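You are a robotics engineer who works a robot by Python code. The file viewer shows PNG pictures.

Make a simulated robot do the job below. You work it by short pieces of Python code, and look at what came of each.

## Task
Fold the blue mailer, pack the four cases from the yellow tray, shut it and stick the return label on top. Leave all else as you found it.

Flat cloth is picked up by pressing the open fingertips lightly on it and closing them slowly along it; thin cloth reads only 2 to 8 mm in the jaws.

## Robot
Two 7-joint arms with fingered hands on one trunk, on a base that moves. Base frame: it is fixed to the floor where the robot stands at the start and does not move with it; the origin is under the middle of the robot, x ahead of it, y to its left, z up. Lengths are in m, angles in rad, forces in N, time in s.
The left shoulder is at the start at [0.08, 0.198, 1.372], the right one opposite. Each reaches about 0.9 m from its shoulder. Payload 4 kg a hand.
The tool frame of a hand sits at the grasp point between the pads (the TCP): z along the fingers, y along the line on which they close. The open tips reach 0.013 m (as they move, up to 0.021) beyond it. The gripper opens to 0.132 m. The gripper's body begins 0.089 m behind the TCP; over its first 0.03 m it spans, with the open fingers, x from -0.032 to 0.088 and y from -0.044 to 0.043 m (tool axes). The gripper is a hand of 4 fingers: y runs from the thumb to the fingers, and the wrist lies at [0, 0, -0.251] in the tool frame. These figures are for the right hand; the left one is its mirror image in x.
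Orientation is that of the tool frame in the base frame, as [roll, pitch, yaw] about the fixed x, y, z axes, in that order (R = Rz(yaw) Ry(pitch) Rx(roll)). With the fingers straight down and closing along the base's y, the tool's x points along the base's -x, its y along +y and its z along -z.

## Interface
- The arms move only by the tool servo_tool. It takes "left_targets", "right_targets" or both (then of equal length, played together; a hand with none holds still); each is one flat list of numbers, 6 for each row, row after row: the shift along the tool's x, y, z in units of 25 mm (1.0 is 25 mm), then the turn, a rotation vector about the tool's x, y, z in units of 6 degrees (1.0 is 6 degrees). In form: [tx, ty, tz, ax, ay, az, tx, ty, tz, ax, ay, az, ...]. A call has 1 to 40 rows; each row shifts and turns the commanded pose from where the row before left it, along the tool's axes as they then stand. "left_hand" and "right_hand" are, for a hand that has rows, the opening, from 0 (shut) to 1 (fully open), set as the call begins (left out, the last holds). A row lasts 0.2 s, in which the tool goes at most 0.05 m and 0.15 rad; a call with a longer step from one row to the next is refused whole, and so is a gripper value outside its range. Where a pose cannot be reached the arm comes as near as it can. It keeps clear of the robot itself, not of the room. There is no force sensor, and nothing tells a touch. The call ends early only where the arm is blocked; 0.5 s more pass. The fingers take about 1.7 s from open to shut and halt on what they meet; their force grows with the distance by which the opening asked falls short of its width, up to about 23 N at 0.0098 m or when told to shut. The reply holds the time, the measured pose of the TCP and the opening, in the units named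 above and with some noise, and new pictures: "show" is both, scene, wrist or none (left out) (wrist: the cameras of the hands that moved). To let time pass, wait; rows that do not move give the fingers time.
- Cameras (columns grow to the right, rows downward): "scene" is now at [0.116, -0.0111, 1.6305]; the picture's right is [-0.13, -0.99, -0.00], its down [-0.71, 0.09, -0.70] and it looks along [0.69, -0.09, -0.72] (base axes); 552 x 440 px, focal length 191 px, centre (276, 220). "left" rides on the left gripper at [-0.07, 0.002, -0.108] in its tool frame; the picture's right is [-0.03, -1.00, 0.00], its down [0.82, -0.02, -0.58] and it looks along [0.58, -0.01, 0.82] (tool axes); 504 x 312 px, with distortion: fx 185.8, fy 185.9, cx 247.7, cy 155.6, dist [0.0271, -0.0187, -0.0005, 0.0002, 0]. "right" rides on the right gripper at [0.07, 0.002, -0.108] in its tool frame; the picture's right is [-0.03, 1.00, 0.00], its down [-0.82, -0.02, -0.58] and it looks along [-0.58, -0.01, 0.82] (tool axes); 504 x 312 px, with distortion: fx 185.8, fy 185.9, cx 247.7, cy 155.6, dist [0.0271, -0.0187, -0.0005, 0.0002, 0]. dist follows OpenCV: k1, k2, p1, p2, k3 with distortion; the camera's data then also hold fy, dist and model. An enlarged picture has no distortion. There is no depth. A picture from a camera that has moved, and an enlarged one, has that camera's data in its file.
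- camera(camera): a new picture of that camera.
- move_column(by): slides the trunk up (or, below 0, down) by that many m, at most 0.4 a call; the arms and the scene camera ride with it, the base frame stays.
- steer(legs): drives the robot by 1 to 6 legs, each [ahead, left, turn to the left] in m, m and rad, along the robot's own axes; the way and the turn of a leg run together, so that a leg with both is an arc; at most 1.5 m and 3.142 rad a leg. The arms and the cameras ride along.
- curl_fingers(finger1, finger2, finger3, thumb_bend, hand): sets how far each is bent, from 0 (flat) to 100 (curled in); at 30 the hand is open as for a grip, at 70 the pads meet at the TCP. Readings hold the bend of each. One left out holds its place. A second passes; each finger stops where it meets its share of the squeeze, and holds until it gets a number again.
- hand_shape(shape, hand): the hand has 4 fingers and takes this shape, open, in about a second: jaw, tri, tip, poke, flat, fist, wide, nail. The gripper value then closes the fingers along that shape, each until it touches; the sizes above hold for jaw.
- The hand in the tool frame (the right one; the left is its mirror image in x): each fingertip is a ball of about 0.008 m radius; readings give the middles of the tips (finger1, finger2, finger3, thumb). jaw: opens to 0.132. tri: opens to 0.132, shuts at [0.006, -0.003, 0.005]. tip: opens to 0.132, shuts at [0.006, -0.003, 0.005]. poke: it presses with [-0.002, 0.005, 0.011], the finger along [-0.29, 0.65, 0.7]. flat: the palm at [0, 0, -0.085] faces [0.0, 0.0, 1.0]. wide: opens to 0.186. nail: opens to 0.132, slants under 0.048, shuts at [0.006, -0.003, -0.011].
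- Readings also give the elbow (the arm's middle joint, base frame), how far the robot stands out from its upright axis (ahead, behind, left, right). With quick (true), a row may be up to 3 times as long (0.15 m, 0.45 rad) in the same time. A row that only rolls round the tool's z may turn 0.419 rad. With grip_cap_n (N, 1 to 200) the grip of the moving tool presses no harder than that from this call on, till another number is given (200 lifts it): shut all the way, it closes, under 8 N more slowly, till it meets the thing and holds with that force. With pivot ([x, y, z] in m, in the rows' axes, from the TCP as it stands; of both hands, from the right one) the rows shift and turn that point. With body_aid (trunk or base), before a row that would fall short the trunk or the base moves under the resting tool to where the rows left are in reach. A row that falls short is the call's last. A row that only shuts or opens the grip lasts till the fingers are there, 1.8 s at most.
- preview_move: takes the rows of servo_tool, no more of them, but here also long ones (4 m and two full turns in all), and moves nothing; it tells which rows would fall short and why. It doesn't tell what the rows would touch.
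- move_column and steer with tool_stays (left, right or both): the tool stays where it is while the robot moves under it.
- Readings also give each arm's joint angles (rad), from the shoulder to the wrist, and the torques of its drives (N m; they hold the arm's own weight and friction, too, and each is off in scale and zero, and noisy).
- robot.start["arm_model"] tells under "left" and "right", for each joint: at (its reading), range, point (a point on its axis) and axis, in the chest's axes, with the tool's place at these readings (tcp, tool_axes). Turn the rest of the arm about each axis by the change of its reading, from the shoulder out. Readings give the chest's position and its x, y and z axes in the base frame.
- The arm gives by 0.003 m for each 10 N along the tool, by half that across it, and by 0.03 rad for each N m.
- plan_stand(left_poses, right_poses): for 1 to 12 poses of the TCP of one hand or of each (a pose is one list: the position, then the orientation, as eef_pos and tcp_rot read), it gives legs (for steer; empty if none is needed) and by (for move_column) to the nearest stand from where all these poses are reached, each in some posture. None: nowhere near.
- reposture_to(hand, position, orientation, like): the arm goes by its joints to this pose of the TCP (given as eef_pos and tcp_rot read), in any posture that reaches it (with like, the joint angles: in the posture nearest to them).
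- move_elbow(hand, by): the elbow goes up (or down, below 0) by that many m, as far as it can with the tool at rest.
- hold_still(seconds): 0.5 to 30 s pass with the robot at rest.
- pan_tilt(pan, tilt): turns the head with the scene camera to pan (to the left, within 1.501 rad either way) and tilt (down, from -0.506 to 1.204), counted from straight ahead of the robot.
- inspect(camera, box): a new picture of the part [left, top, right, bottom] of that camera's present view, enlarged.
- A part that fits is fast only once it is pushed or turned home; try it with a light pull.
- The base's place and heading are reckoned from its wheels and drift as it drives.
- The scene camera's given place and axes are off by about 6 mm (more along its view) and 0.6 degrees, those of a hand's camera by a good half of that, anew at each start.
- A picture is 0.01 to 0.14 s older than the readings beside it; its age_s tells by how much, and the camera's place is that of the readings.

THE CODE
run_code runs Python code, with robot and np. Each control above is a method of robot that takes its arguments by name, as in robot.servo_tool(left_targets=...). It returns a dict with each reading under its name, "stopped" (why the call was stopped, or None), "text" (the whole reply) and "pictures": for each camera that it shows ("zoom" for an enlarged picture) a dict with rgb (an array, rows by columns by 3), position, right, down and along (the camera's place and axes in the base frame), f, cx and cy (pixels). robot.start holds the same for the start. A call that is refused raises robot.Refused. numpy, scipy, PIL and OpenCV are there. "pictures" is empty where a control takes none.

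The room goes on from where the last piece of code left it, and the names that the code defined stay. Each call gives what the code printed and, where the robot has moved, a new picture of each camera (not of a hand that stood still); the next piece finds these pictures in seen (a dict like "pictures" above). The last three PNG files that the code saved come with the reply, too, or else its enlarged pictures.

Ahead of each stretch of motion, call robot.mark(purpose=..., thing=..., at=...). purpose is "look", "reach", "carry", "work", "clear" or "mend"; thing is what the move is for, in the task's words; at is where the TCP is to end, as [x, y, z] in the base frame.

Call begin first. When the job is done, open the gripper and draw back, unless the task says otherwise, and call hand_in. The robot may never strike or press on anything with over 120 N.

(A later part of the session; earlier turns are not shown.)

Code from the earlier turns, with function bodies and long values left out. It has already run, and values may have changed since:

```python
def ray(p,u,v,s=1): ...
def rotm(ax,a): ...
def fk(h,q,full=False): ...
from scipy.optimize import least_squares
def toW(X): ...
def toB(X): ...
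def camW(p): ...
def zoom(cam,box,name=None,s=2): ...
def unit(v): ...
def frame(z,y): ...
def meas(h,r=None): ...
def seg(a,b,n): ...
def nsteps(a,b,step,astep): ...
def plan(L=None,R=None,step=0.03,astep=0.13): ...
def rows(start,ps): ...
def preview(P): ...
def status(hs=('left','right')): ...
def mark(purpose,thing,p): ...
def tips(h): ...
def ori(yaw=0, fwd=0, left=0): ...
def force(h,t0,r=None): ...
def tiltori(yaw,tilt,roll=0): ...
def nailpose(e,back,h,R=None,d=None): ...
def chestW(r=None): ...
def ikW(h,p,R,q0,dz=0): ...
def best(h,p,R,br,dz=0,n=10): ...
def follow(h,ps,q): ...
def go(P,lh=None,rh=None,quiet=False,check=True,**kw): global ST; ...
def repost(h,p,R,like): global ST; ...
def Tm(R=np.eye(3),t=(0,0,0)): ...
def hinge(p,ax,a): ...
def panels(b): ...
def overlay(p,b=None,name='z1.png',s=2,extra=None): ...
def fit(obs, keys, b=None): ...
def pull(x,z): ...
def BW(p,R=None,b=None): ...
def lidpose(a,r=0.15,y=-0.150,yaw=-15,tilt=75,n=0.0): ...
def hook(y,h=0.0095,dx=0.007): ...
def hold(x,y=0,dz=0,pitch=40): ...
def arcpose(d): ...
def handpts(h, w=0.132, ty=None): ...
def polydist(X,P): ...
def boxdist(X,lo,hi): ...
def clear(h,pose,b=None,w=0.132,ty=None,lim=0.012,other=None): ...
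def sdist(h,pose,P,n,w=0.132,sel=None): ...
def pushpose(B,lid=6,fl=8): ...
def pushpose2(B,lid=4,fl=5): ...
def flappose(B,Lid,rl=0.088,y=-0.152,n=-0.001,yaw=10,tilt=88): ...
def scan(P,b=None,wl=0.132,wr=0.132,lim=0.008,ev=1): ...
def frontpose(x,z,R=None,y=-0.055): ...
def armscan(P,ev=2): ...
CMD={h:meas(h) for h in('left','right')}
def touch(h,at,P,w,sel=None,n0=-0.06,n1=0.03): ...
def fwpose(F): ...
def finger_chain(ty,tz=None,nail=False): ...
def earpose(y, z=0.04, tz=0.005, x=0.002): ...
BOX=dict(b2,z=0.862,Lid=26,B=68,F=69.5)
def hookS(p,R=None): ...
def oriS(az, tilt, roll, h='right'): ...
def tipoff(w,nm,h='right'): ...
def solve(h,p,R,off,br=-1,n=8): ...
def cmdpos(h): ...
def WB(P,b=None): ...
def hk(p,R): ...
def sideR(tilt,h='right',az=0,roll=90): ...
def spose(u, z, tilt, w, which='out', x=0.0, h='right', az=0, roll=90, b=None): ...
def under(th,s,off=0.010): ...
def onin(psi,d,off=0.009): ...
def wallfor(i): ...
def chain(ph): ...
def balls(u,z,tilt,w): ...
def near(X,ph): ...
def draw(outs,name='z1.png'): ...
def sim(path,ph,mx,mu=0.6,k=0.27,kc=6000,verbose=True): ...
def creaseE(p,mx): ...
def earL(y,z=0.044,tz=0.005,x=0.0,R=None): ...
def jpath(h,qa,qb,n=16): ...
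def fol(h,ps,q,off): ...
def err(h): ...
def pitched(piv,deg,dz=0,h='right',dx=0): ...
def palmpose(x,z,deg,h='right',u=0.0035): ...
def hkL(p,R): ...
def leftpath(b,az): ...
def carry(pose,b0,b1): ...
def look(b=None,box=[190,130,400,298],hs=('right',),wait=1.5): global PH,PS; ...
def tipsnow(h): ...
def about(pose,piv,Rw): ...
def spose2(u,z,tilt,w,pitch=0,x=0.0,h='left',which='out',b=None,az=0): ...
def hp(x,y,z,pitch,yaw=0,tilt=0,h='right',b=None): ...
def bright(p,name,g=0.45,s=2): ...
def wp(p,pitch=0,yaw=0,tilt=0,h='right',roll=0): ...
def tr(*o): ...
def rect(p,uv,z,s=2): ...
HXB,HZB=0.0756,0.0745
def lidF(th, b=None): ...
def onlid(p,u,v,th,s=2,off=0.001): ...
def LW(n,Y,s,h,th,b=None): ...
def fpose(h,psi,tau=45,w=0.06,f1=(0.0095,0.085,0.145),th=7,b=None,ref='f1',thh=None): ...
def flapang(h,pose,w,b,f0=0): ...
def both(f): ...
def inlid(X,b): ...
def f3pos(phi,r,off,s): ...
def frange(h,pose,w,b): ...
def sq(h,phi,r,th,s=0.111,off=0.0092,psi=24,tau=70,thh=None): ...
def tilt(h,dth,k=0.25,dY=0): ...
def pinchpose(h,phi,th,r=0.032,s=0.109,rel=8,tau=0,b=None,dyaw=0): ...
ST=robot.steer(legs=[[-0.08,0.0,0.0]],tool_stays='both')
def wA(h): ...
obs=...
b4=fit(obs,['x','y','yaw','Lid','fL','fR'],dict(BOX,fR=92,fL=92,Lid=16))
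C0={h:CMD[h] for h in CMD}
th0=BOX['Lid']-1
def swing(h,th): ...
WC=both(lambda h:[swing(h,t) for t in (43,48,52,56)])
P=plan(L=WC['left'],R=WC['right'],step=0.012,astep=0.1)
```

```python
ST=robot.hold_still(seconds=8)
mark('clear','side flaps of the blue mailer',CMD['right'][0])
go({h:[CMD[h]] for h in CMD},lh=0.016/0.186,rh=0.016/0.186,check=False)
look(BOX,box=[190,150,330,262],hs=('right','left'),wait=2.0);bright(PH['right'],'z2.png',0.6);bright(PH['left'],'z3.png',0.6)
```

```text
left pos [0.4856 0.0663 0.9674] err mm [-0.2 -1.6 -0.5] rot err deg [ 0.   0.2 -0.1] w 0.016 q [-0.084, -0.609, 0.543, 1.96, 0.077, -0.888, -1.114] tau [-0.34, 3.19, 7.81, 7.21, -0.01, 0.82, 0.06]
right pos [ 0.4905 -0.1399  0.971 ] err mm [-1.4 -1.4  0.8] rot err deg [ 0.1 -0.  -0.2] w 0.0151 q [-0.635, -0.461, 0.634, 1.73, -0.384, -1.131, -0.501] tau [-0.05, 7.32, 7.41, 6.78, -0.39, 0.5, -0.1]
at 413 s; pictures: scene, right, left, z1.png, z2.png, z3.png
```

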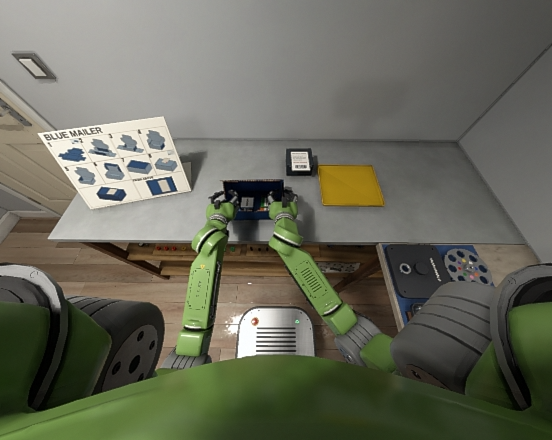

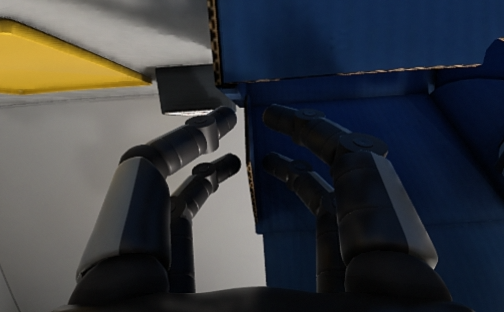

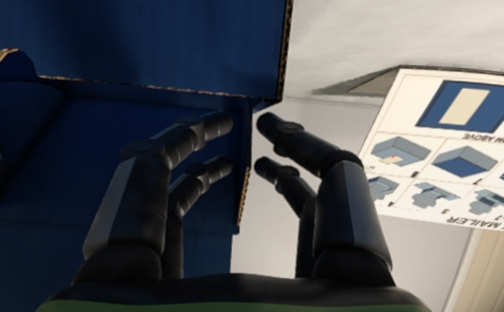

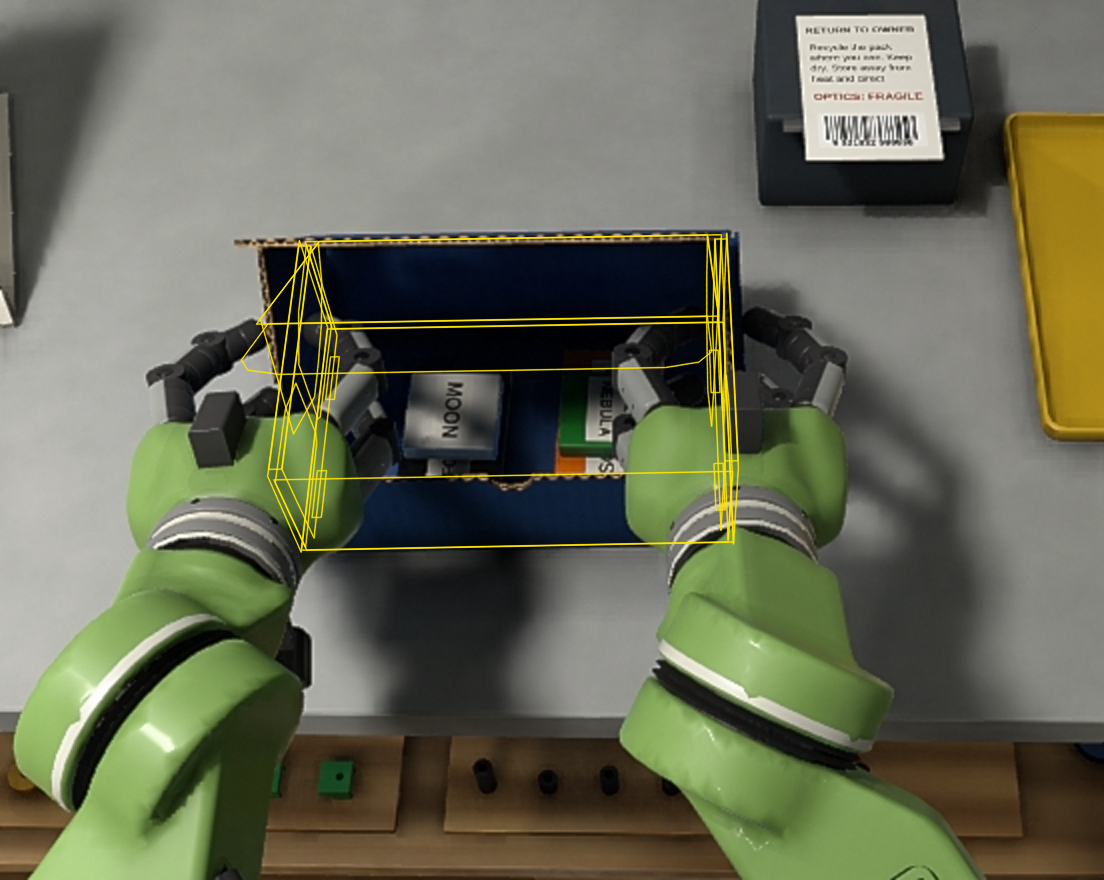

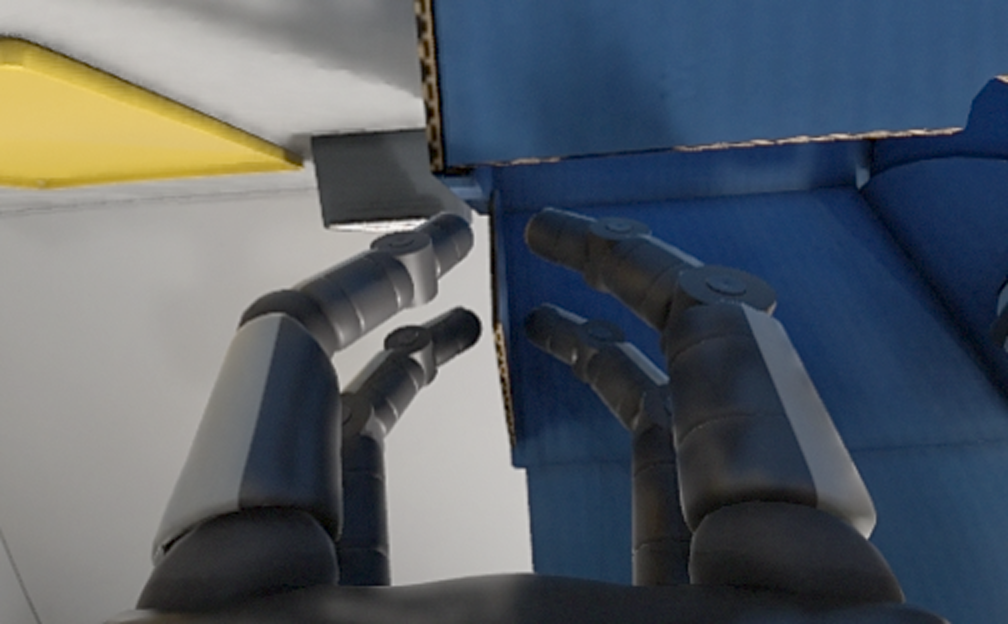

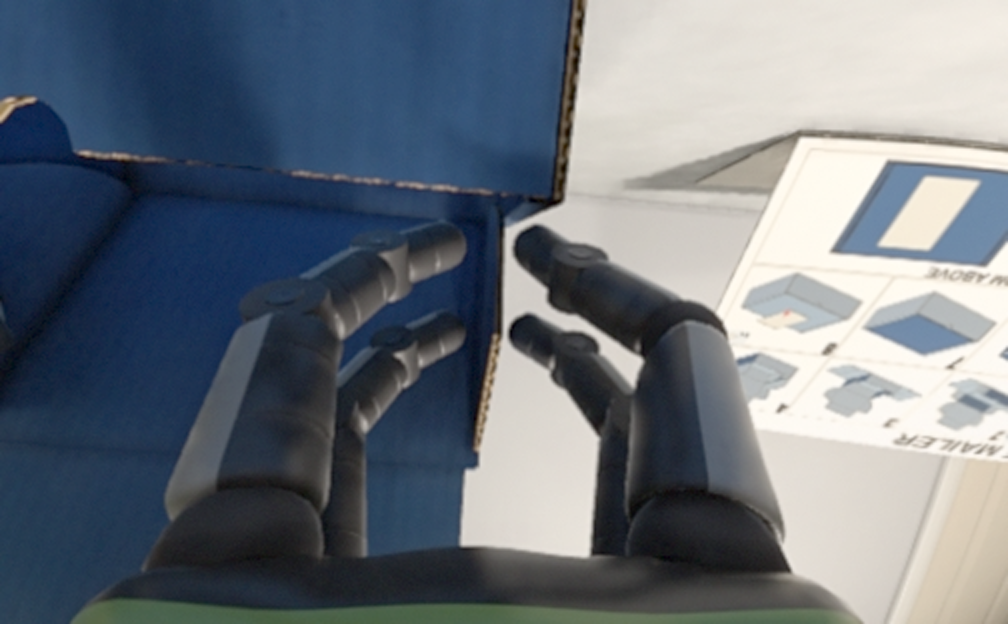

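```python
obs=[(PS,'Tk',4,262,242),(PS,'Tk',3,690,236),(PS,'F',3,304,552),(PH['right'],'Lid',1,513,465),(PH['right'],'fR',5,498,325),(PH['right'],'F',1,441,167),(PH['right'],'Lid',3,860,188),(PH['left'],'Lid',2,478,466),(PH['left'],'fL',5,497,335),(PH['left'],'F',2,556,199),(PH['left'],'Lid',0,134,193)]
b4=fit(obs,['x','y','yaw','Lid'],dict(BOX,fR=88,fL=88,Lid=43))
BOX.update(x=0.5245,y=-0.0335,yaw=0.9,Lid=b4['Lid'],fR=88,fL=88)
def lp(x,y,z,pitch,tau,h='left',roll=0,b=None):
    sg=1 if h=='right' else -1
    return BW([x,y,z],rotm([0,1,0],-np.radians(pitch))@rotm([1,0,0],sg*np.radians(tau))@sideR(0,h)@rotm([0,0,1],np.radians(roll)),b)
for x in(0.106,0.109,0.112): print(x,clear('left',lp(x,-0.025,0.045,8,30),BOX,w=0.0,lim=0.01))
print(solve('left',*lp(0.11,-0.025,0.045,8,30),np.zeros(3)))
def Pt(th,phi,r,off=0):
    t,a=np.radians(th),np.radians(th+phi);return np.array([HXB-0.1455*np.sin(t)-r*np.sin(a)-off*np.cos(a)*-1,HZB+0.1455*np.cos(t)+r*np.cos(a)+off*np.sin(a)])
def rp(xz,beta,y=-0.005,back=0.0,o=(0,0,0.005),roll=-90,b=None):
    R=rotm([0,1,0],-np.radians(beta))@sideR(0)@rotm([0,0,1],np.radians(roll))
    return BW(np.array([xz[0],y,xz[1]])-R@(np.array(o)+[0,0,back]),R,b)
print(rp(Pt(42,0,0.058),72)[1].round(2))
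for n,ps in(('pre',rp(Pt(42,0,0.058),72,back=0.03)),('pinch',rp(Pt(42,0,0.058),72)),('mid',rp(Pt(38,60,0.058),88)),('end',rp(Pt(38,106,0.058),100))):
    q=follow('right',seg(CMD['right'],ps,12),np.array(ST['right_joint angles']));pts=fk('right',q[0],True)[2]+chestW();print(n,ps[0].round(3),q[0].round(2),round(q[1],4),pts[3].round(2),(ps[0]-0.251*ps[1][:,2]).round(2))
```

```text
{'x': 0.5217, 'y': -0.0349, 'yaw': 1.4684, 'Lid': 42.5326} res mm [ 3.8  1.9 -8.1  0.3  4.2  1.3 -3.4  1.1 -3.8  2.  -0.1 -0.3 -3.9  2.5  3.7  5.   4.2  2.4  1.6 -4.2  2.6 -3.2]
0.106 {'B': ('th0', -4), 'Lid': ('cam', -11)}
0.109 {'B': ('th0', -1), 'Lid': ('cam', -13)}
0.112 {'B': ('th0', 2), 'Lid': ('cam', -15)}
(0.6616517472319354, array([-0.0221,  0.7073,  0.2672,  0.6966,  1.0989, -1.8386, -0.9768]), array([0.1362, 0.0788, 1.1918]))
[[ 0.02 -0.31  0.95]
 [-1.   -0.    0.01]
 [-0.   -0.95 -0.31]]
pre [ 0.431 -0.04   1.099] [-1.02 -0.41  0.9   1.68 -0.51 -1.58 -1.87] 0.0 [ 0.05 -0.28  1.03] [ 0.19 -0.04  1.18]
pinch [ 0.459 -0.04   1.089] [-0.95 -0.36  0.87  1.62 -0.5  -1.49 -1.91] 0.0 [ 0.06 -0.27  1.03] [ 0.22 -0.04  1.17]
mid [ 0.448 -0.04   1.043] [-1.01 -0.4   0.67  1.55 -1.04 -1.2  -1.55] 0.0 [ 0.03 -0.3   1.01] [ 0.2  -0.04  1.05]
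end [ 0.472 -0.039  1.003] [-0.94 -0.25  0.46  1.34 -1.5  -1.1  -1.13] 0.0 [ 0.04 -0.29  1.  ] [ 0.22 -0.04  0.96]
at 413 s; pictures: none, as the robot has not moved
```

```python
BOX.update(x=0.5235,y=-0.034,yaw=1.0,Lid=42.5)
WL=0.11
def bs(x,z=0.05,y=-0.035,pitch=18,tau=35):
    R=rotm([0,1,0],-np.radians(pitch))@rotm([1,0,0],-np.radians(tau))@sideR(0,'left')@rotm([0,0,1],np.radians(90))
    return BW(np.array([x,y,z])-R@np.array([0,WL/2+0.008,0.005]),R)
for x in(0.092,0.095,0.098): print(x,clear('left',bs(x),dict(BOX,Lid=36),w=WL,lim=0.015))
ps=bs(0.096);S,lab=handpts('left',WL);X=WB(S[:,:3]@ps[1].T+ps[0]);print([(l,x.round(3).tolist()) for l,x in zip(lab,X) if l[:2] in('f1','f2') and 0.066<x[2]<0.088 or 'tip' in l])
print(solve('left',*ps,np.zeros(3)),ps[0]-0.251*ps[1][:,2])
pL,RL=CMD['left'];pR,RR=CMD['right']
l1=(pL-0.05*RL[:,2],RL);lb=bs(0.125,0.125,0.02)
m1=seg(l1,lb,4);l2=(BW([-0.065,0.185,0.165]),m1[0][1]);l3=(BW([0.04,0.19,0.185]),m1[1][1]);l4=(BW([0.135,0.11,0.18]),m1[2][1])
r1=(pR-0.05*RR[:,2],RR);pre=rp(Pt(41.5,0,0.058),70,y=-0.02,back=0.032);m2=seg(r1,pre,3)
r2=(BW([-0.112,-0.085,0.165]),m2[0][1]);r3=(BW([-0.118,-0.05,0.21]),m2[1][1])
P=plan(L=[l1,l2,l3,l4,lb,bs(0.107,0.06,-0.028),bs(0.099)],R=[r1,r2,r3,pre,pre,pre,pre],step=[0.015,0.03,0.03,0.03,0.03,0.02,0.008],astep=0.14)
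scan(P,wl=lambda i:0.016 if i<4 else WL,wr=lambda i:0.016 if i<4 else 0.04,lim=0.012);armscan(P,3);preview(P)
```

```text
0.092 {'B': ('f21', -4), 'Lid': ('f21', -4)}
0.095 {'B': ('f21', -2), 'Lid': ('f21', -2)}
0.098 {'B': ('f21', 1), 'Lid': ('f21', 1)}
[('f10', [0.091, 0.013, 0.087]), ('f11', [0.091, 0.009, 0.081]), ('f11', [0.091, 0.005, 0.076]), ('f11', [0.091, 0.001, 0.07]), ('f1tip', [0.099, -0.02, 0.04]), ('f21', [0.085, -0.032, 0.084]), ('f21', [0.085, -0.036, 0.078]), ('f22', [0.087, -0.039, 0.075]), ('f22', [0.088, -0.041, 0.071]), ('f22', [0.09, -0.044, 0.067]), ('f2tip', [0.093, -0.05, 0.06]), ('f3tip', [0.213, -0.05, 0.099]), ('thtip', [0.219, -0.02, 0.079])]
(0.2872288545449706, array([-0.0026,  0.8928, -0.0719,  0.8824,  1.1278, -1.6935, -2.7147]), array([0.1578, 0.0809, 1.2141])) [0.6126 0.0794 1.1309]
0 {'left': {'fL': ('f3tip', 4), 'oL': ('thtip', 8), 'sL': ('thtip', 8), 'iL': ('thtip', 9)}, 'right': {'fR': ('f3tip', 5), 'oR': ('thtip', 11), 'sR': ('thtip', 11)}}
1 {'left': {'fL': ('f3tip', 4)}, 'right': {'fR': ('f3tip', 5)}}
2 {'left': {'fL': ('f3tip', 11)}, 'right': {'fR': ('f3tip', 11)}}
26 {'left': {'B': ('f21', 8), 'Lid': ('f21', 8)}}
27 {'left': {'B': ('f21', 2), 'Lid': ('f21', 2)}}
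l 0 [0.475 0.067 0.973] [-0.09 -0.64  0.54  1.99  0.07 -0.89 -1.1 ] j3 [-0.07  0.09  1.18] j4 [-0.05  0.09  1.01] 
l 3 [0.44  0.066 0.989] [-0.12 -0.76  0.55  2.11  0.05 -0.91 -1.07] j3 [-0.09  0.09  1.2 ] j4 [-0.09  0.09  1.03] 
l 6 [0.452 0.129 1.017] [ 0.41 -0.66  0.67  2.04  0.96 -1.31 -1.87] j3 [-0.07  0.04  1.19] j4 [-0.03  0.06  1.02] 
l 9 [0.508 0.153 1.037] [ 0.51 -0.33  0.77  1.73  1.28 -1.7  -1.99] j3 [-0.02  0.05  1.16] j4 [0.07 0.1  1.02] 
l 12 [0.579 0.141 1.046] [ 0.43  0.02  0.74  1.38  1.37 -1.86 -2.1 ] j3 [0.03 0.08 1.15] j4 [0.16 0.14 1.05] 
l 15 [0.637 0.094 1.043] [ 0.3   0.31  0.63  1.12  1.35 -1.89 -2.25] j3 [0.08 0.1  1.16] j4 [0.23 0.14 1.09] 
l 18 [0.682 0.035 1.026] [ 0.17  0.65  0.44  0.82  1.29 -1.88 -2.49] j3 [0.13 0.1  1.19] j4 [0.29 0.13 1.14] 
l 21 [ 0.703 -0.018  0.997] [ 0.07  0.95  0.19  0.57  1.18 -1.76 -2.74] j3 [0.16 0.09 1.22] j4 [0.33 0.1  1.19] 
l 24 [ 0.693 -0.047  0.958] [ 0.03  0.88  0.18  0.62  1.13 -1.68 -2.77] j3 [0.16 0.08 1.21] j4 [0.32 0.09 1.16] 
l 27 [ 0.682 -0.063  0.935] [-0.    0.81  0.18  0.66  1.11 -1.64 -2.77] j3 [0.15 0.08 1.2 ] j4 [0.31 0.08 1.14] 
r 0 [ 0.48  -0.139  0.975] [-0.65 -0.49  0.64  1.76 -0.39 -1.16 -0.48] j3 [-0.04 -0.36  1.17] j4 [ 0.01 -0.32  1.01] 
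r 3 [ 0.446 -0.139  0.991] [-0.73 -0.58  0.67  1.86 -0.4  -1.26 -0.42] j3 [-0.04 -0.38  1.18] j4 [-0.   -0.34  1.01] 
r 6 [ 0.421 -0.126  1.018] [-0.85 -0.62  0.73  1.9  -0.44 -1.4  -0.72] j3 [-0.04 -0.39  1.18] j4 [-0.   -0.35  1.02] 
r 9 [ 0.41  -0.103  1.05 ] [-0.95 -0.6   0.81  1.88 -0.45 -1.54 -1.07] j3 [-0.03 -0.39  1.18] j4 [ 0.01 -0.33  1.02] 
r 12 [ 0.411 -0.08   1.078] [-1.   -0.55  0.89  1.82 -0.45 -1.61 -1.44] j3 [-0.02 -0.39  1.18] j4 [ 0.03 -0.31  1.03] 
r 15 [ 0.425 -0.062  1.096] [-0.99 -0.48  0.93  1.74 -0.45 -1.61 -1.79] j3 [-0.02 -0.38  1.17] j4 [ 0.04 -0.29  1.03] 
r 18 [ 0.43  -0.056  1.102] [-0.99 -0.46  0.95  1.71 -0.45 -1.6  -1.91] j3 [-0.01 -0.38  1.17] j4 [ 0.05 -0.28  1.04] 
r 21 [ 0.43  -0.056  1.102] [-0.99 -0.46  0.95  1.71 -0.45 -1.6  -1.91] j3 [-0.01 -0.38  1.17] j4 [ 0.05 -0.28  1.04] 
r 24 [ 0.43  -0.056  1.102] [-0.99 -0.46  0.95  1.71 -0.45 -1.6  -1.91] j3 [-0.01 -0.38  1.17] j4 [ 0.05 -0.28  1.04] 
r 27 [ 0.43  -0.056  1.102] [-0.99 -0.46  0.95  1.71 -0.45 -1.6  -1.91] j3 [-0.01 -0.38  1.17] j4 [ 0.05 -0.28  1.04] 
28 rows: every row is in reach
left fingertips at the last pose, as now bent (base frame): [[0.966, -0.091, 0.917], [0.964, -0.121, 0.937], [0.994, -0.116, 0.946], [0.995, -0.086, 0.927]]
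right fingertips at the last pose, as now bent (base frame): [[0.73, -0.151, 1.085], [0.724, -0.115, 1.084], [0.734, -0.113, 1.114], [0.742, -0.149, 1.114]]
at 413 s; pictures: scene
```

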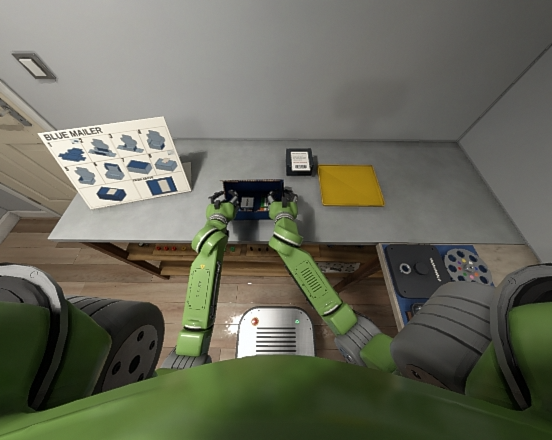

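```python
def bs(x,z=0.05,y=-0.035,pitch=18,tau=35,yaw=4.5):
    R=rotm([0,0,1],np.radians(yaw))@rotm([0,1,0],-np.radians(pitch))@rotm([1,0,0],-np.radians(tau))@sideR(0,'left')@rotm([0,0,1],np.radians(90))
    return BW(np.array([x,y,z])-R@np.array([0,WL/2+0.008,0.005]),R)
for x in(0.098,0.101): print(x,clear('left',bs(x),dict(BOX,Lid=36),w=WL,lim=0.015))
l1=(pL-0.042*RL[:,2],RL);lb=bs(0.125,0.125,0.02)
l2=lp(-0.07,0.165,0.15,50,-6,roll=5);l3=lp(0.01,0.20,0.175,33,6,roll=30);l4=lp(0.125,0.13,0.185,24,22,roll=62)
P=plan(L=[l1,l2,l3,l4,lb,bs(0.112,0.06,-0.028),bs(0.105)],R=[r1,r2,r3,pre,pre,pre,pre],step=[0.015,0.03,0.03,0.03,0.03,0.02,0.008],astep=0.14)
scan(P,wl=lambda i:0.016 if i<4 else WL,wr=lambda i:0.016 if i<4 else 0.04,lim=0.012);armscan({'left':P['left']},2)
```

```text
0.098 {'B': ('f21', 1), 'Lid': ('f21', 1)}
0.101 {'B': ('f21', 4), 'Lid': ('f21', 4)}
0 {'left': {'eFL': ('thtip', 12), 'fL': ('f3tip', 4), 'oL': ('thtip', 7), 'sL': ('thtip', 7), 'iL': ('thtip', 9)}, 'right': {'fR': ('f3tip', 5), 'oR': ('thtip', 11), 'sR': ('thtip', 11)}}
1 {'left': {'fL': ('f3tip', 4), 'oL': ('thtip', 11), 'sL': ('thtip', 11)}, 'right': {'fR': ('f3tip', 5)}}
2 {'left': {'fL': ('f3tip', 7)}, 'right': {'fR': ('f3tip', 11)}}
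7 {'left': {'fL': ('f2tip', 11)}}
8 {'left': {'fL': ('f2tip', 3)}}
9 {'left': {'fL': ('f2tip', 0)}}
10 {'left': {'fL': ('f22', 6)}}
29 {'left': {'B': ('f21', 8), 'Lid': ('f21', 8)}}
l 0 [0.476 0.068 0.972] [-0.09 -0.64  0.54  1.99  0.07 -0.89 -1.1 ] j3 [-0.07  0.09  1.18] j4 [-0.05  0.09  1.01] 
l 2 [0.457 0.067 0.981] [-0.11 -0.7   0.55  2.05  0.06 -0.9  -1.09] j3 [-0.08  0.09  1.19] j4 [-0.07  0.09  1.02] 
l 4 [0.448 0.082 0.992] [-0.05 -0.72  0.62  2.09  0.17 -1.07 -1.15] j3 [-0.08  0.09  1.19] j4 [-0.07  0.09  1.02] 
l 6 [0.45  0.114 1.005] [ 0.04 -0.68  0.75  2.05  0.34 -1.4  -1.22] j3 [-0.08  0.08  1.19] j4 [-0.03  0.08  1.02] 
l 8 [0.467 0.137 1.017] [ 0.15 -0.57  0.89  1.91  0.56 -1.69 -1.33] j3 [-0.06  0.07  1.18] j4 [0.02 0.08 1.03] 
l 10 [0.498 0.152 1.027] [ 0.24 -0.39  0.99  1.67  0.82 -1.94 -1.45] j3 [-0.03  0.07  1.16] j4 [0.09 0.1  1.05] 
l 12 [0.53  0.166 1.037] [ 0.29 -0.16  1.05  1.39  1.   -2.16 -1.53] j3 [0.   0.07 1.15] j4 [0.15 0.12 1.08] 
l 14 [0.576 0.139 1.041] [ 0.26  0.06  0.97  1.19  1.1  -2.16 -1.72] j3 [0.04 0.08 1.15] j4 [0.19 0.13 1.1 ] 
l 16 [0.623 0.112 1.045] [ 0.22  0.33  0.83  0.97  1.17 -2.14 -1.93] j3 [0.08 0.09 1.16] j4 [0.24 0.13 1.13] 
l 18 [0.658 0.078 1.04 ] [ 0.18  0.54  0.66  0.83  1.18 -2.06 -2.15] j3 [0.11 0.1  1.18] j4 [0.28 0.13 1.15] 
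l 20 [0.682 0.037 1.025] [ 0.13  0.68  0.5   0.74  1.17 -1.93 -2.38] j3 [0.13 0.1  1.19] j4 [0.3  0.12 1.16] 
l 22 [ 0.706 -0.003  1.01 ] [ 0.09  0.88  0.29  0.6   1.16 -1.78 -2.65] j3 [0.16 0.09 1.21] j4 [0.32 0.11 1.18] 
l 24 [ 0.701 -0.023  0.984] [ 0.06  0.84  0.27  0.63  1.13 -1.72 -2.67] j3 [0.15 0.09 1.21] j4 [0.32 0.1  1.16] 
l 26 [ 0.697 -0.042  0.958] [ 0.02  0.81  0.25  0.64  1.09 -1.65 -2.7 ] j3 [0.15 0.08 1.2 ] j4 [0.31 0.09 1.15] 
l 28 [ 0.691 -0.055  0.94 ] [ 0.    0.78  0.24  0.66  1.07 -1.6  -2.71] j3 [0.14 0.08 1.2 ] j4 [0.31 0.08 1.14] 
l 29 [ 0.687 -0.059  0.935] [-0.    0.76  0.24  0.67  1.07 -1.6  -2.71] j3 [0.14 0.08 1.2 ] j4 [0.3  0.08 1.14]
at 413 s; pictures: none, as the robot has not moved
```

```python
l2=lp(-0.075,0.178,0.15,49,-5,roll=5);l3=lp(0.012,0.205,0.175,33,6,roll=30)
P=plan(L=[l1,l2,l3,l4,lb,bs(0.113,0.06,-0.028),bs(0.106)],R=[r1,r2,r3,pre,pre,pre,pre],step=[0.015,0.03,0.03,0.03,0.03,0.02,0.008],astep=0.14)
k=12
scan(P,wl=lambda i:0.016 if i<k else WL,wr=lambda i:0.016 if i<k else 0.04,lim=0.012)
mark('reach','tuck flap of the blue mailer',rp(Pt(41.5,0,0.058),70,y=-0.02)[0])
go({h:v[:k] for h,v in P.items()},quiet=True)
go({h:v[k:] for h,v in P.items()},lh=WL/0.186,rh=0.04/0.186)
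look(BOX,box=[190,130,330,242],hs=('right','left'),wait=0.1);overlay(PH['right'],BOX,'z2.png')
```

```text
0 {'left': {'eFL': ('thtip', 12), 'fL': ('f3tip', 4), 'oL': ('thtip', 7), 'sL': ('thtip', 7), 'iL': ('thtip', 9)}, 'right': {'fR': ('f3tip', 5), 'oR': ('thtip', 11), 'sR': ('thtip', 11)}}
1 {'left': {'fL': ('f3tip', 4), 'oL': ('thtip', 11), 'sL': ('thtip', 11)}, 'right': {'fR': ('f3tip', 5)}}
2 {'left': {'fL': ('f3tip', 7)}, 'right': {'fR': ('f3tip', 11)}}
28 {'left': {'B': ('f21', 9), 'Lid': ('f21', 9)}}
left pos [ 0.6887 -0.0588  0.936 ] err mm [ 0.5 -0.1  0.6] rot err deg [-0.2  0.1  0.1] w 0.1097 q [0.003, 0.728, 0.278, 0.693, 1.08, -1.623, -2.683] tau [-0.98, 20.07, 12.12, 6.89, 0.62, 0.53, 0.1]
right pos [ 0.4304 -0.0577  1.0987] err mm [ 0.5 -2.1 -2.9] rot err deg [-0.1  0.  -0.1] w 0.0385 q [-1.002, -0.469, 0.96, 1.712, -0.452, -1.609, -1.906] tau [0.12, 9.73, 8.23, 6.08, -0.49, 0.44, -0.17]
at 420 s; pictures: scene, right, left, z1.png, z3.png, z2.png
```

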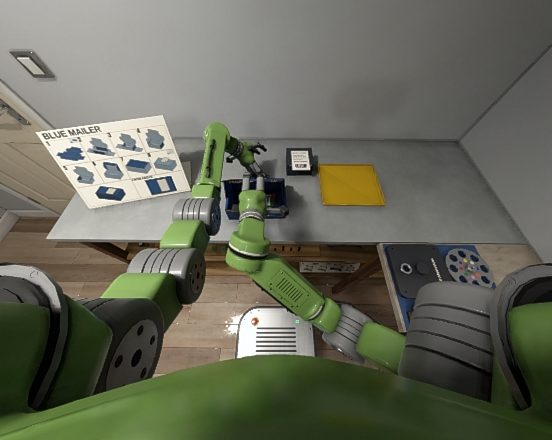

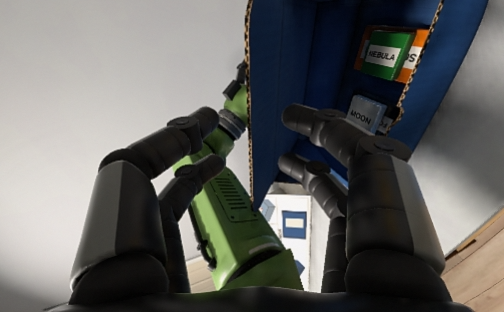

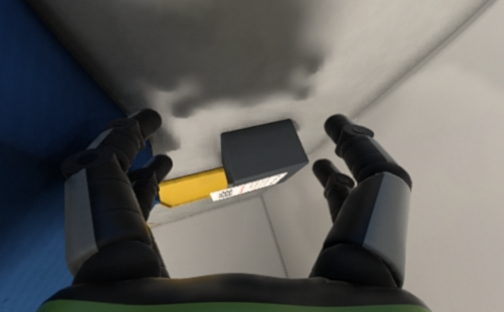

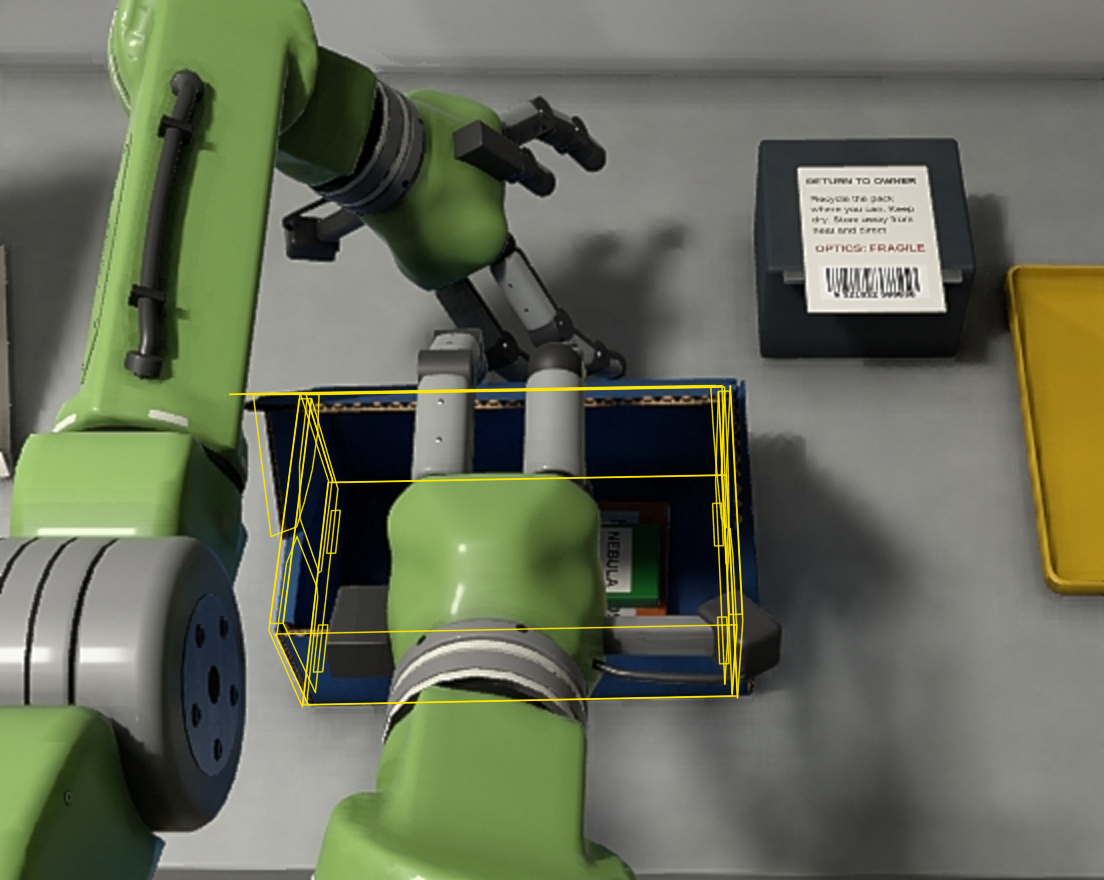

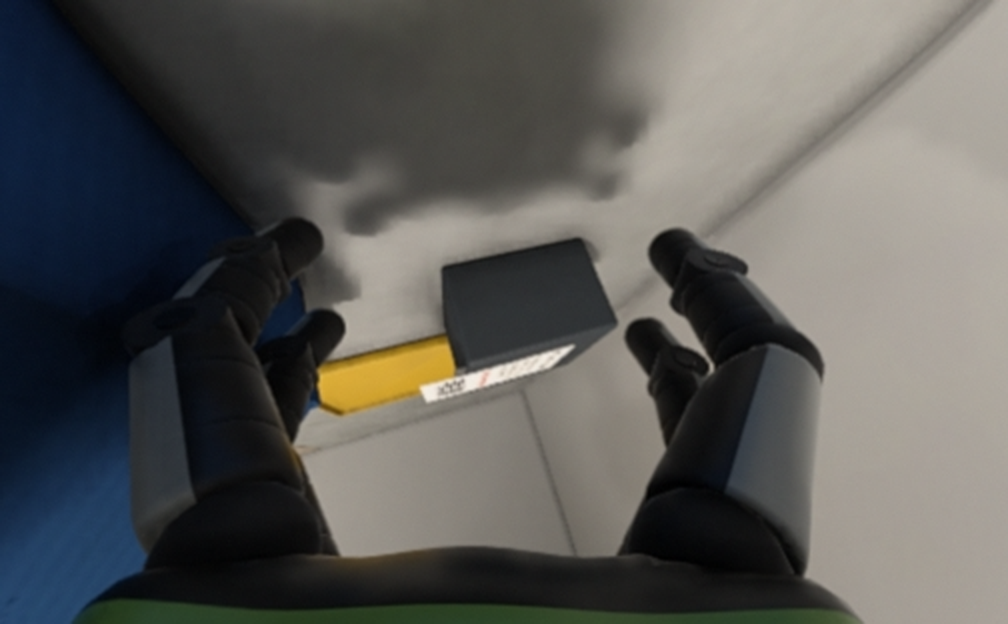

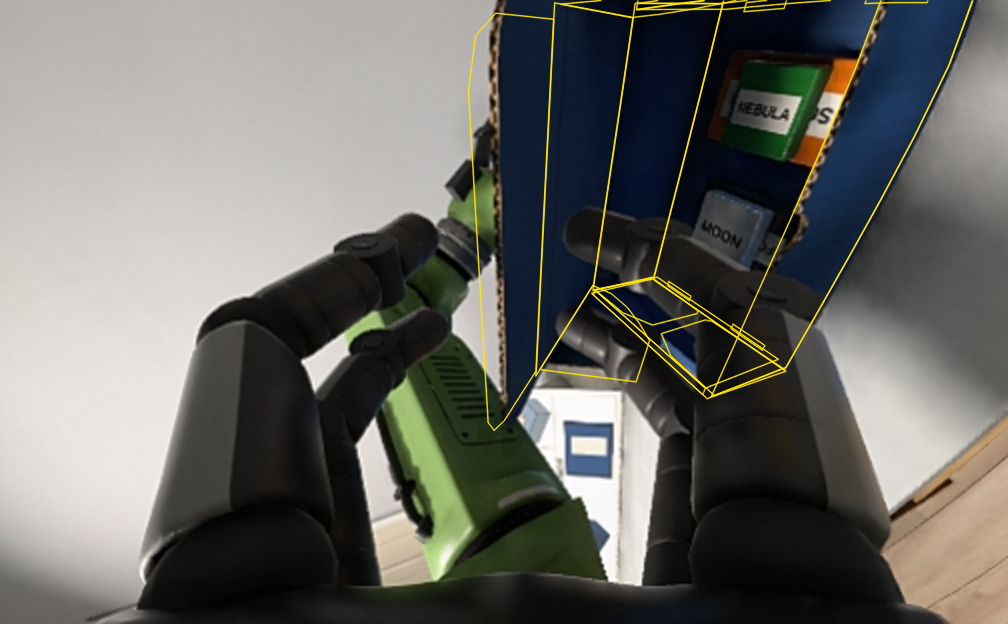

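```python
def fit2(pts,edges,keys,b):
    b=dict(b)
    def f(x):
        b.update(zip(keys,x));P=panels(b);r=[]
        for p,k,i,u,v in pts:
            o,d=ray(p,u,v,2);d=d/np.linalg.norm(d);r+=list(np.cross(P[k][i]-o,d)*1000)
        for p,k,i,j,u,v in edges:
            o,d=ray(p,u,v,2);n=np.cross(d,P[k][j]-P[k][i]);r.append((P[k][i]-o)@n/np.linalg.norm(n)*1000)
        return np.array(r)
    r=least_squares(f,[b[k] for k in keys],x_scale=[0.001 if k in'xyz' else 1 for k in keys]);f(r.x)
    print({k:round(float(b[k]),4) for k in keys},'res',np.round(r.fun,1));return b
R_,L_=PH['right'],PH['left']
b4=fit2([(PS,'F',3,305,705),(PS,'Lid',2,245,400)],[(PS,'Tk',3,4,350,406),(PS,'Tk',3,4,650,402),(R_,'Tk',3,4,495,100),(R_,'Tk',3,4,502,330),(R_,'F',1,2,868,30),(R_,'F',1,2,822,160),(PS,'B',1,2,400,385),(PS,'B',1,2,680,381),(PS,'oR',1,2,757,600),(L_,'B',0,3,170,135)],['x','y','yaw','Lid','Tk'],dict(BOX,Lid=44))
print(WB(panels(b4)['Tk'],BOX).round(4)[3:5]);print(WB(tips('right'),b4).round(4));print(clear('left',meas('left'),b4,w=WL,lim=0.02))
```

```text
{'x': 0.525, 'y': -0.0352, 'yaw': 1.4101, 'Lid': 43.71, 'Tk': 3.4426} res [ 2.6  1.   1.8  2.3  0.2  2.1 -2.1 -0.9  1.4  1.9  1.2  3.7 -3.  -1.7 -6.1 -1.6]
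[[-0.0708 -0.0817  0.2287]
 [-0.0719  0.0783  0.2287]]
[[-0.1    -0.0379  0.2086]
 [-0.0999 -0.002   0.2086]
 [-0.0808 -0.0021  0.2612]
 [-0.0799 -0.0379  0.2599]]
{'B': ('f21', 8), 'Lid': ('f21', 8)}
at 420 s; pictures: none, as the robot has not moved
```

```python
BOX.update(x=0.525,y=-0.036,yaw=1.3,Lid=43.7,Tk=3.4)
YT=-0.018;g=rp(Pt(42.7,3.4,0.0565),74,y=YT)
P=plan(L=[bs(0.0995)],R=[g],step=0.009);scan(P,wl=WL,wr=0.04,lim=0.004)
mark('reach','tuck flap of the blue mailer',g[0])
go(P,quiet=True)
go({'right':[g]},rh=0,grip_cap_n=10,check=False);print(ST['right_fingertips'],WB(tips('right')).round(4))
look(BOX,box=[190,130,330,242],hs=('right','left'),wait=0.3)
```

```text
2 {'left': {'B': ('f21', 4), 'Lid': ('f21', 4)}}
3 {'left': {'B': ('f21', 3), 'Lid': ('f21', 3)}}
right pos [ 0.4569 -0.0561  1.0829] err mm [ 0.1 -0.6 -1.1] rot err deg [-0.4  0.2 -0.1] w 0.0028 q [-0.946, -0.436, 0.888, 1.656, -0.552, -1.429, -1.918] tau [-1.75, 11.05, 9.76, 8.53, -0.71, 0.99, -0.09]
[[0.0175, 0.0077, 0.0052], [-0.0182, 0.008, 0.0053], [-0.018, -0.0075, 0.0042], [0.0173, -0.0082, 0.0035]] [[-0.0657 -0.0362  0.2122]
 [-0.0656 -0.0005  0.2116]
 [-0.0623 -0.0006  0.2268]
 [-0.0629 -0.0358  0.2279]]
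at 424 s; pictures: scene, right, left, z1.png, z2.png, z3.png
```

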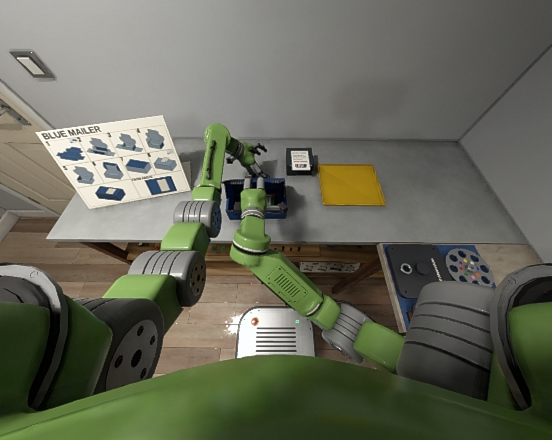

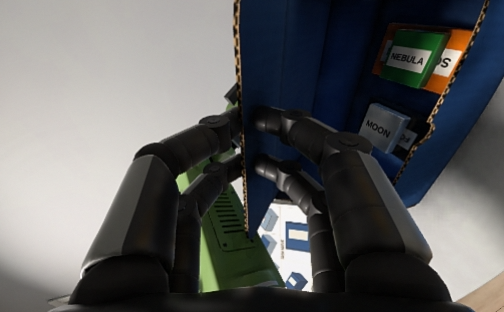

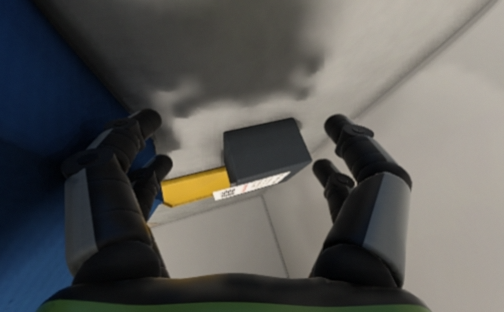

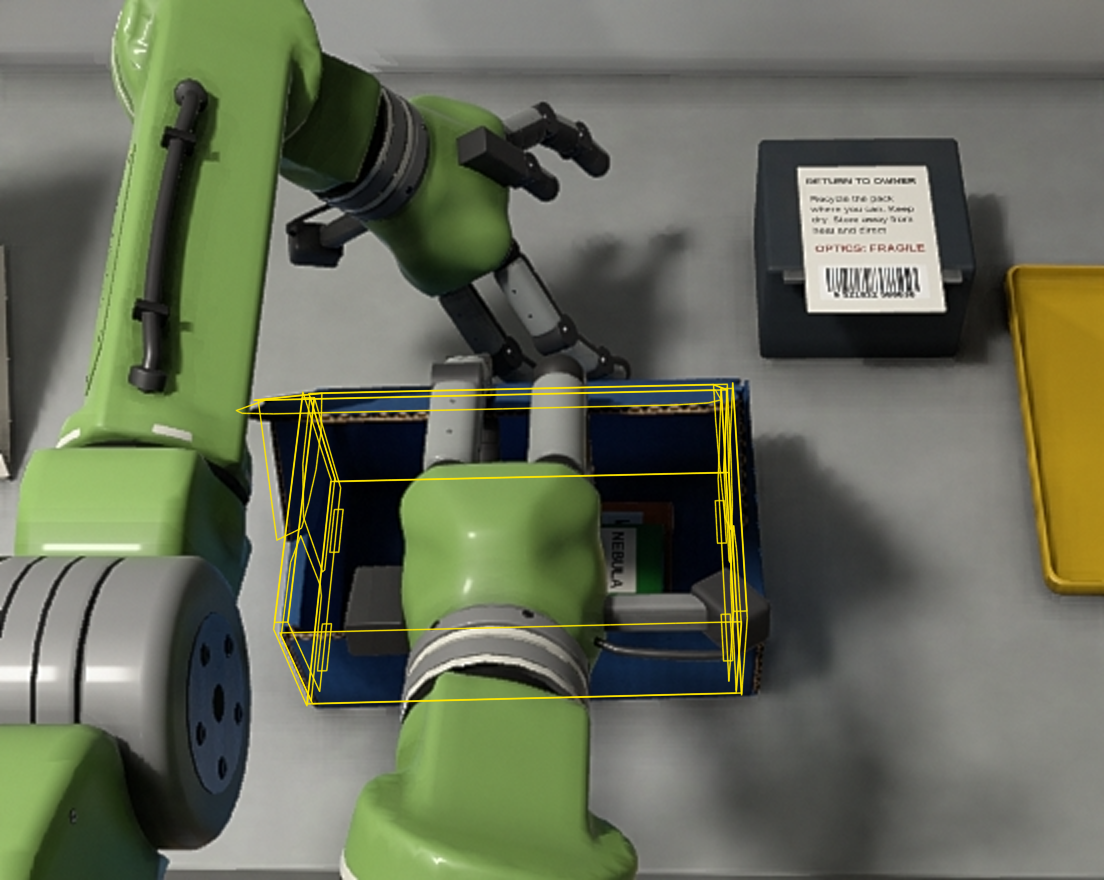

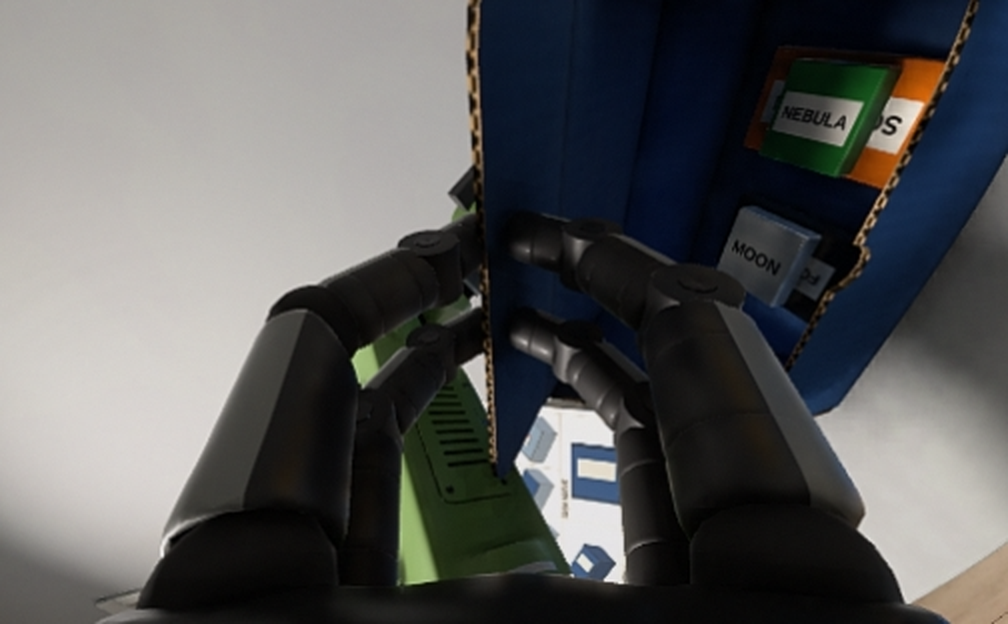

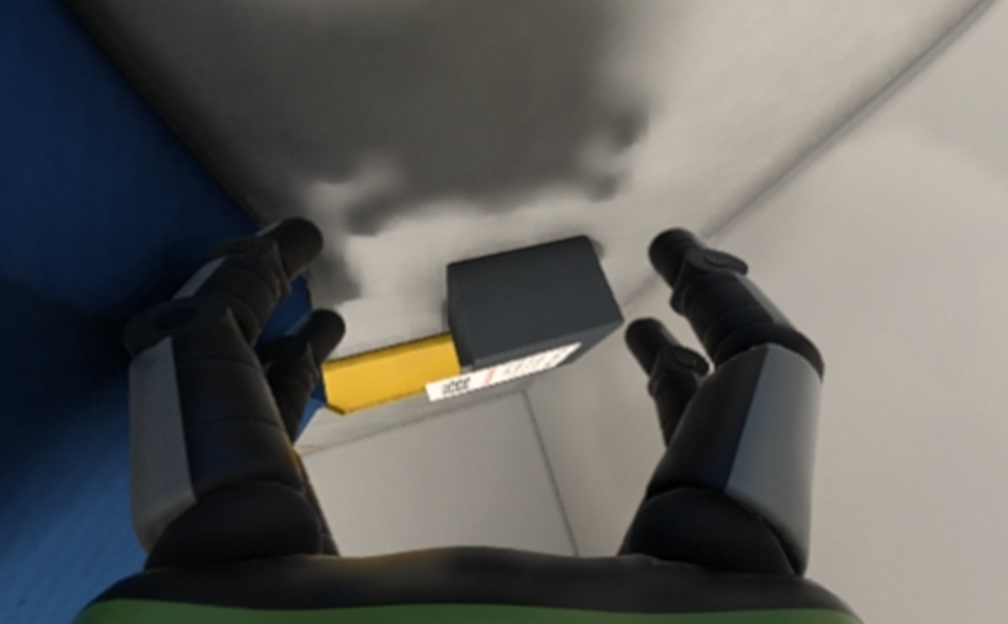

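```python
W_=[rp(Pt(t,f,0.0565),be,y=YT) for t,f,be in((43.5,11,80),(44,20,85),(44,30,89),(43,40,92),(42,50,94),(41,60,96))]
P=plan(R=W_,step=0.012,astep=0.11);armscan(P,2)
TR=np.array(ST['right_joint torques']);TL=np.array(ST['left_joint torques'])
mark('work','tuck flap of the blue mailer',rp(Pt(38,105,0.0565),100,y=YT)[0])
go(P);print(ST['right_fingertips'],force('right',TR),force('left',TL))
look(dict(BOX,Lid=42,Tk=60),box=[190,130,330,242],hs=('right','left'),wait=0.1);overlay(PH['right'],dict(BOX,Lid=42,Tk=60),'z2.png')
```

```text
r 0 [ 0.45  -0.056  1.076] [-0.97 -0.47  0.81  1.68 -0.73 -1.31 -1.82] j3 [-0.01 -0.37  1.16] j4 [ 0.04 -0.3   1.02] 
r 2 [ 0.441 -0.056  1.057] [-1.   -0.46  0.67  1.65 -1.03 -1.19 -1.6 ] j3 [-0.01 -0.38  1.16] j4 [ 0.03 -0.32  1.01] 
r 4 [ 0.442 -0.056  1.042] [-1.   -0.43  0.58  1.6  -1.21 -1.14 -1.45] j3 [-0.01 -0.37  1.16] j4 [ 0.03 -0.32  1.  ] 
r 5 [ 0.445 -0.056  1.035] [-0.99 -0.4   0.55  1.57 -1.29 -1.12 -1.37] j3 [-0.01 -0.37  1.16] j4 [ 0.03 -0.32  1.  ] 
right pos [ 0.4398 -0.0561  1.0381] err mm [-5.3 -0.2  3.1] rot err deg [ 0.4 -0.5  0. ] w 0.0028 q [-1.002, -0.407, 0.553, 1.578, -1.297, -1.133, -1.367] tau [2.88, 5.98, 4.49, 3.22, 0.64, 0.25, -0.11]
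[[0.0175, 0.0052, 0.0036], [-0.0181, 0.0049, 0.0034], [-0.0178, -0.0088, 0.0047], [0.0181, -0.0085, 0.0051]] [-3.8114  5.6595  8.009 ] [ 8.7678 -0.9509 -1.076 ]
at 426 s; pictures: scene, right, z1.png, z3.png, z2.png
```

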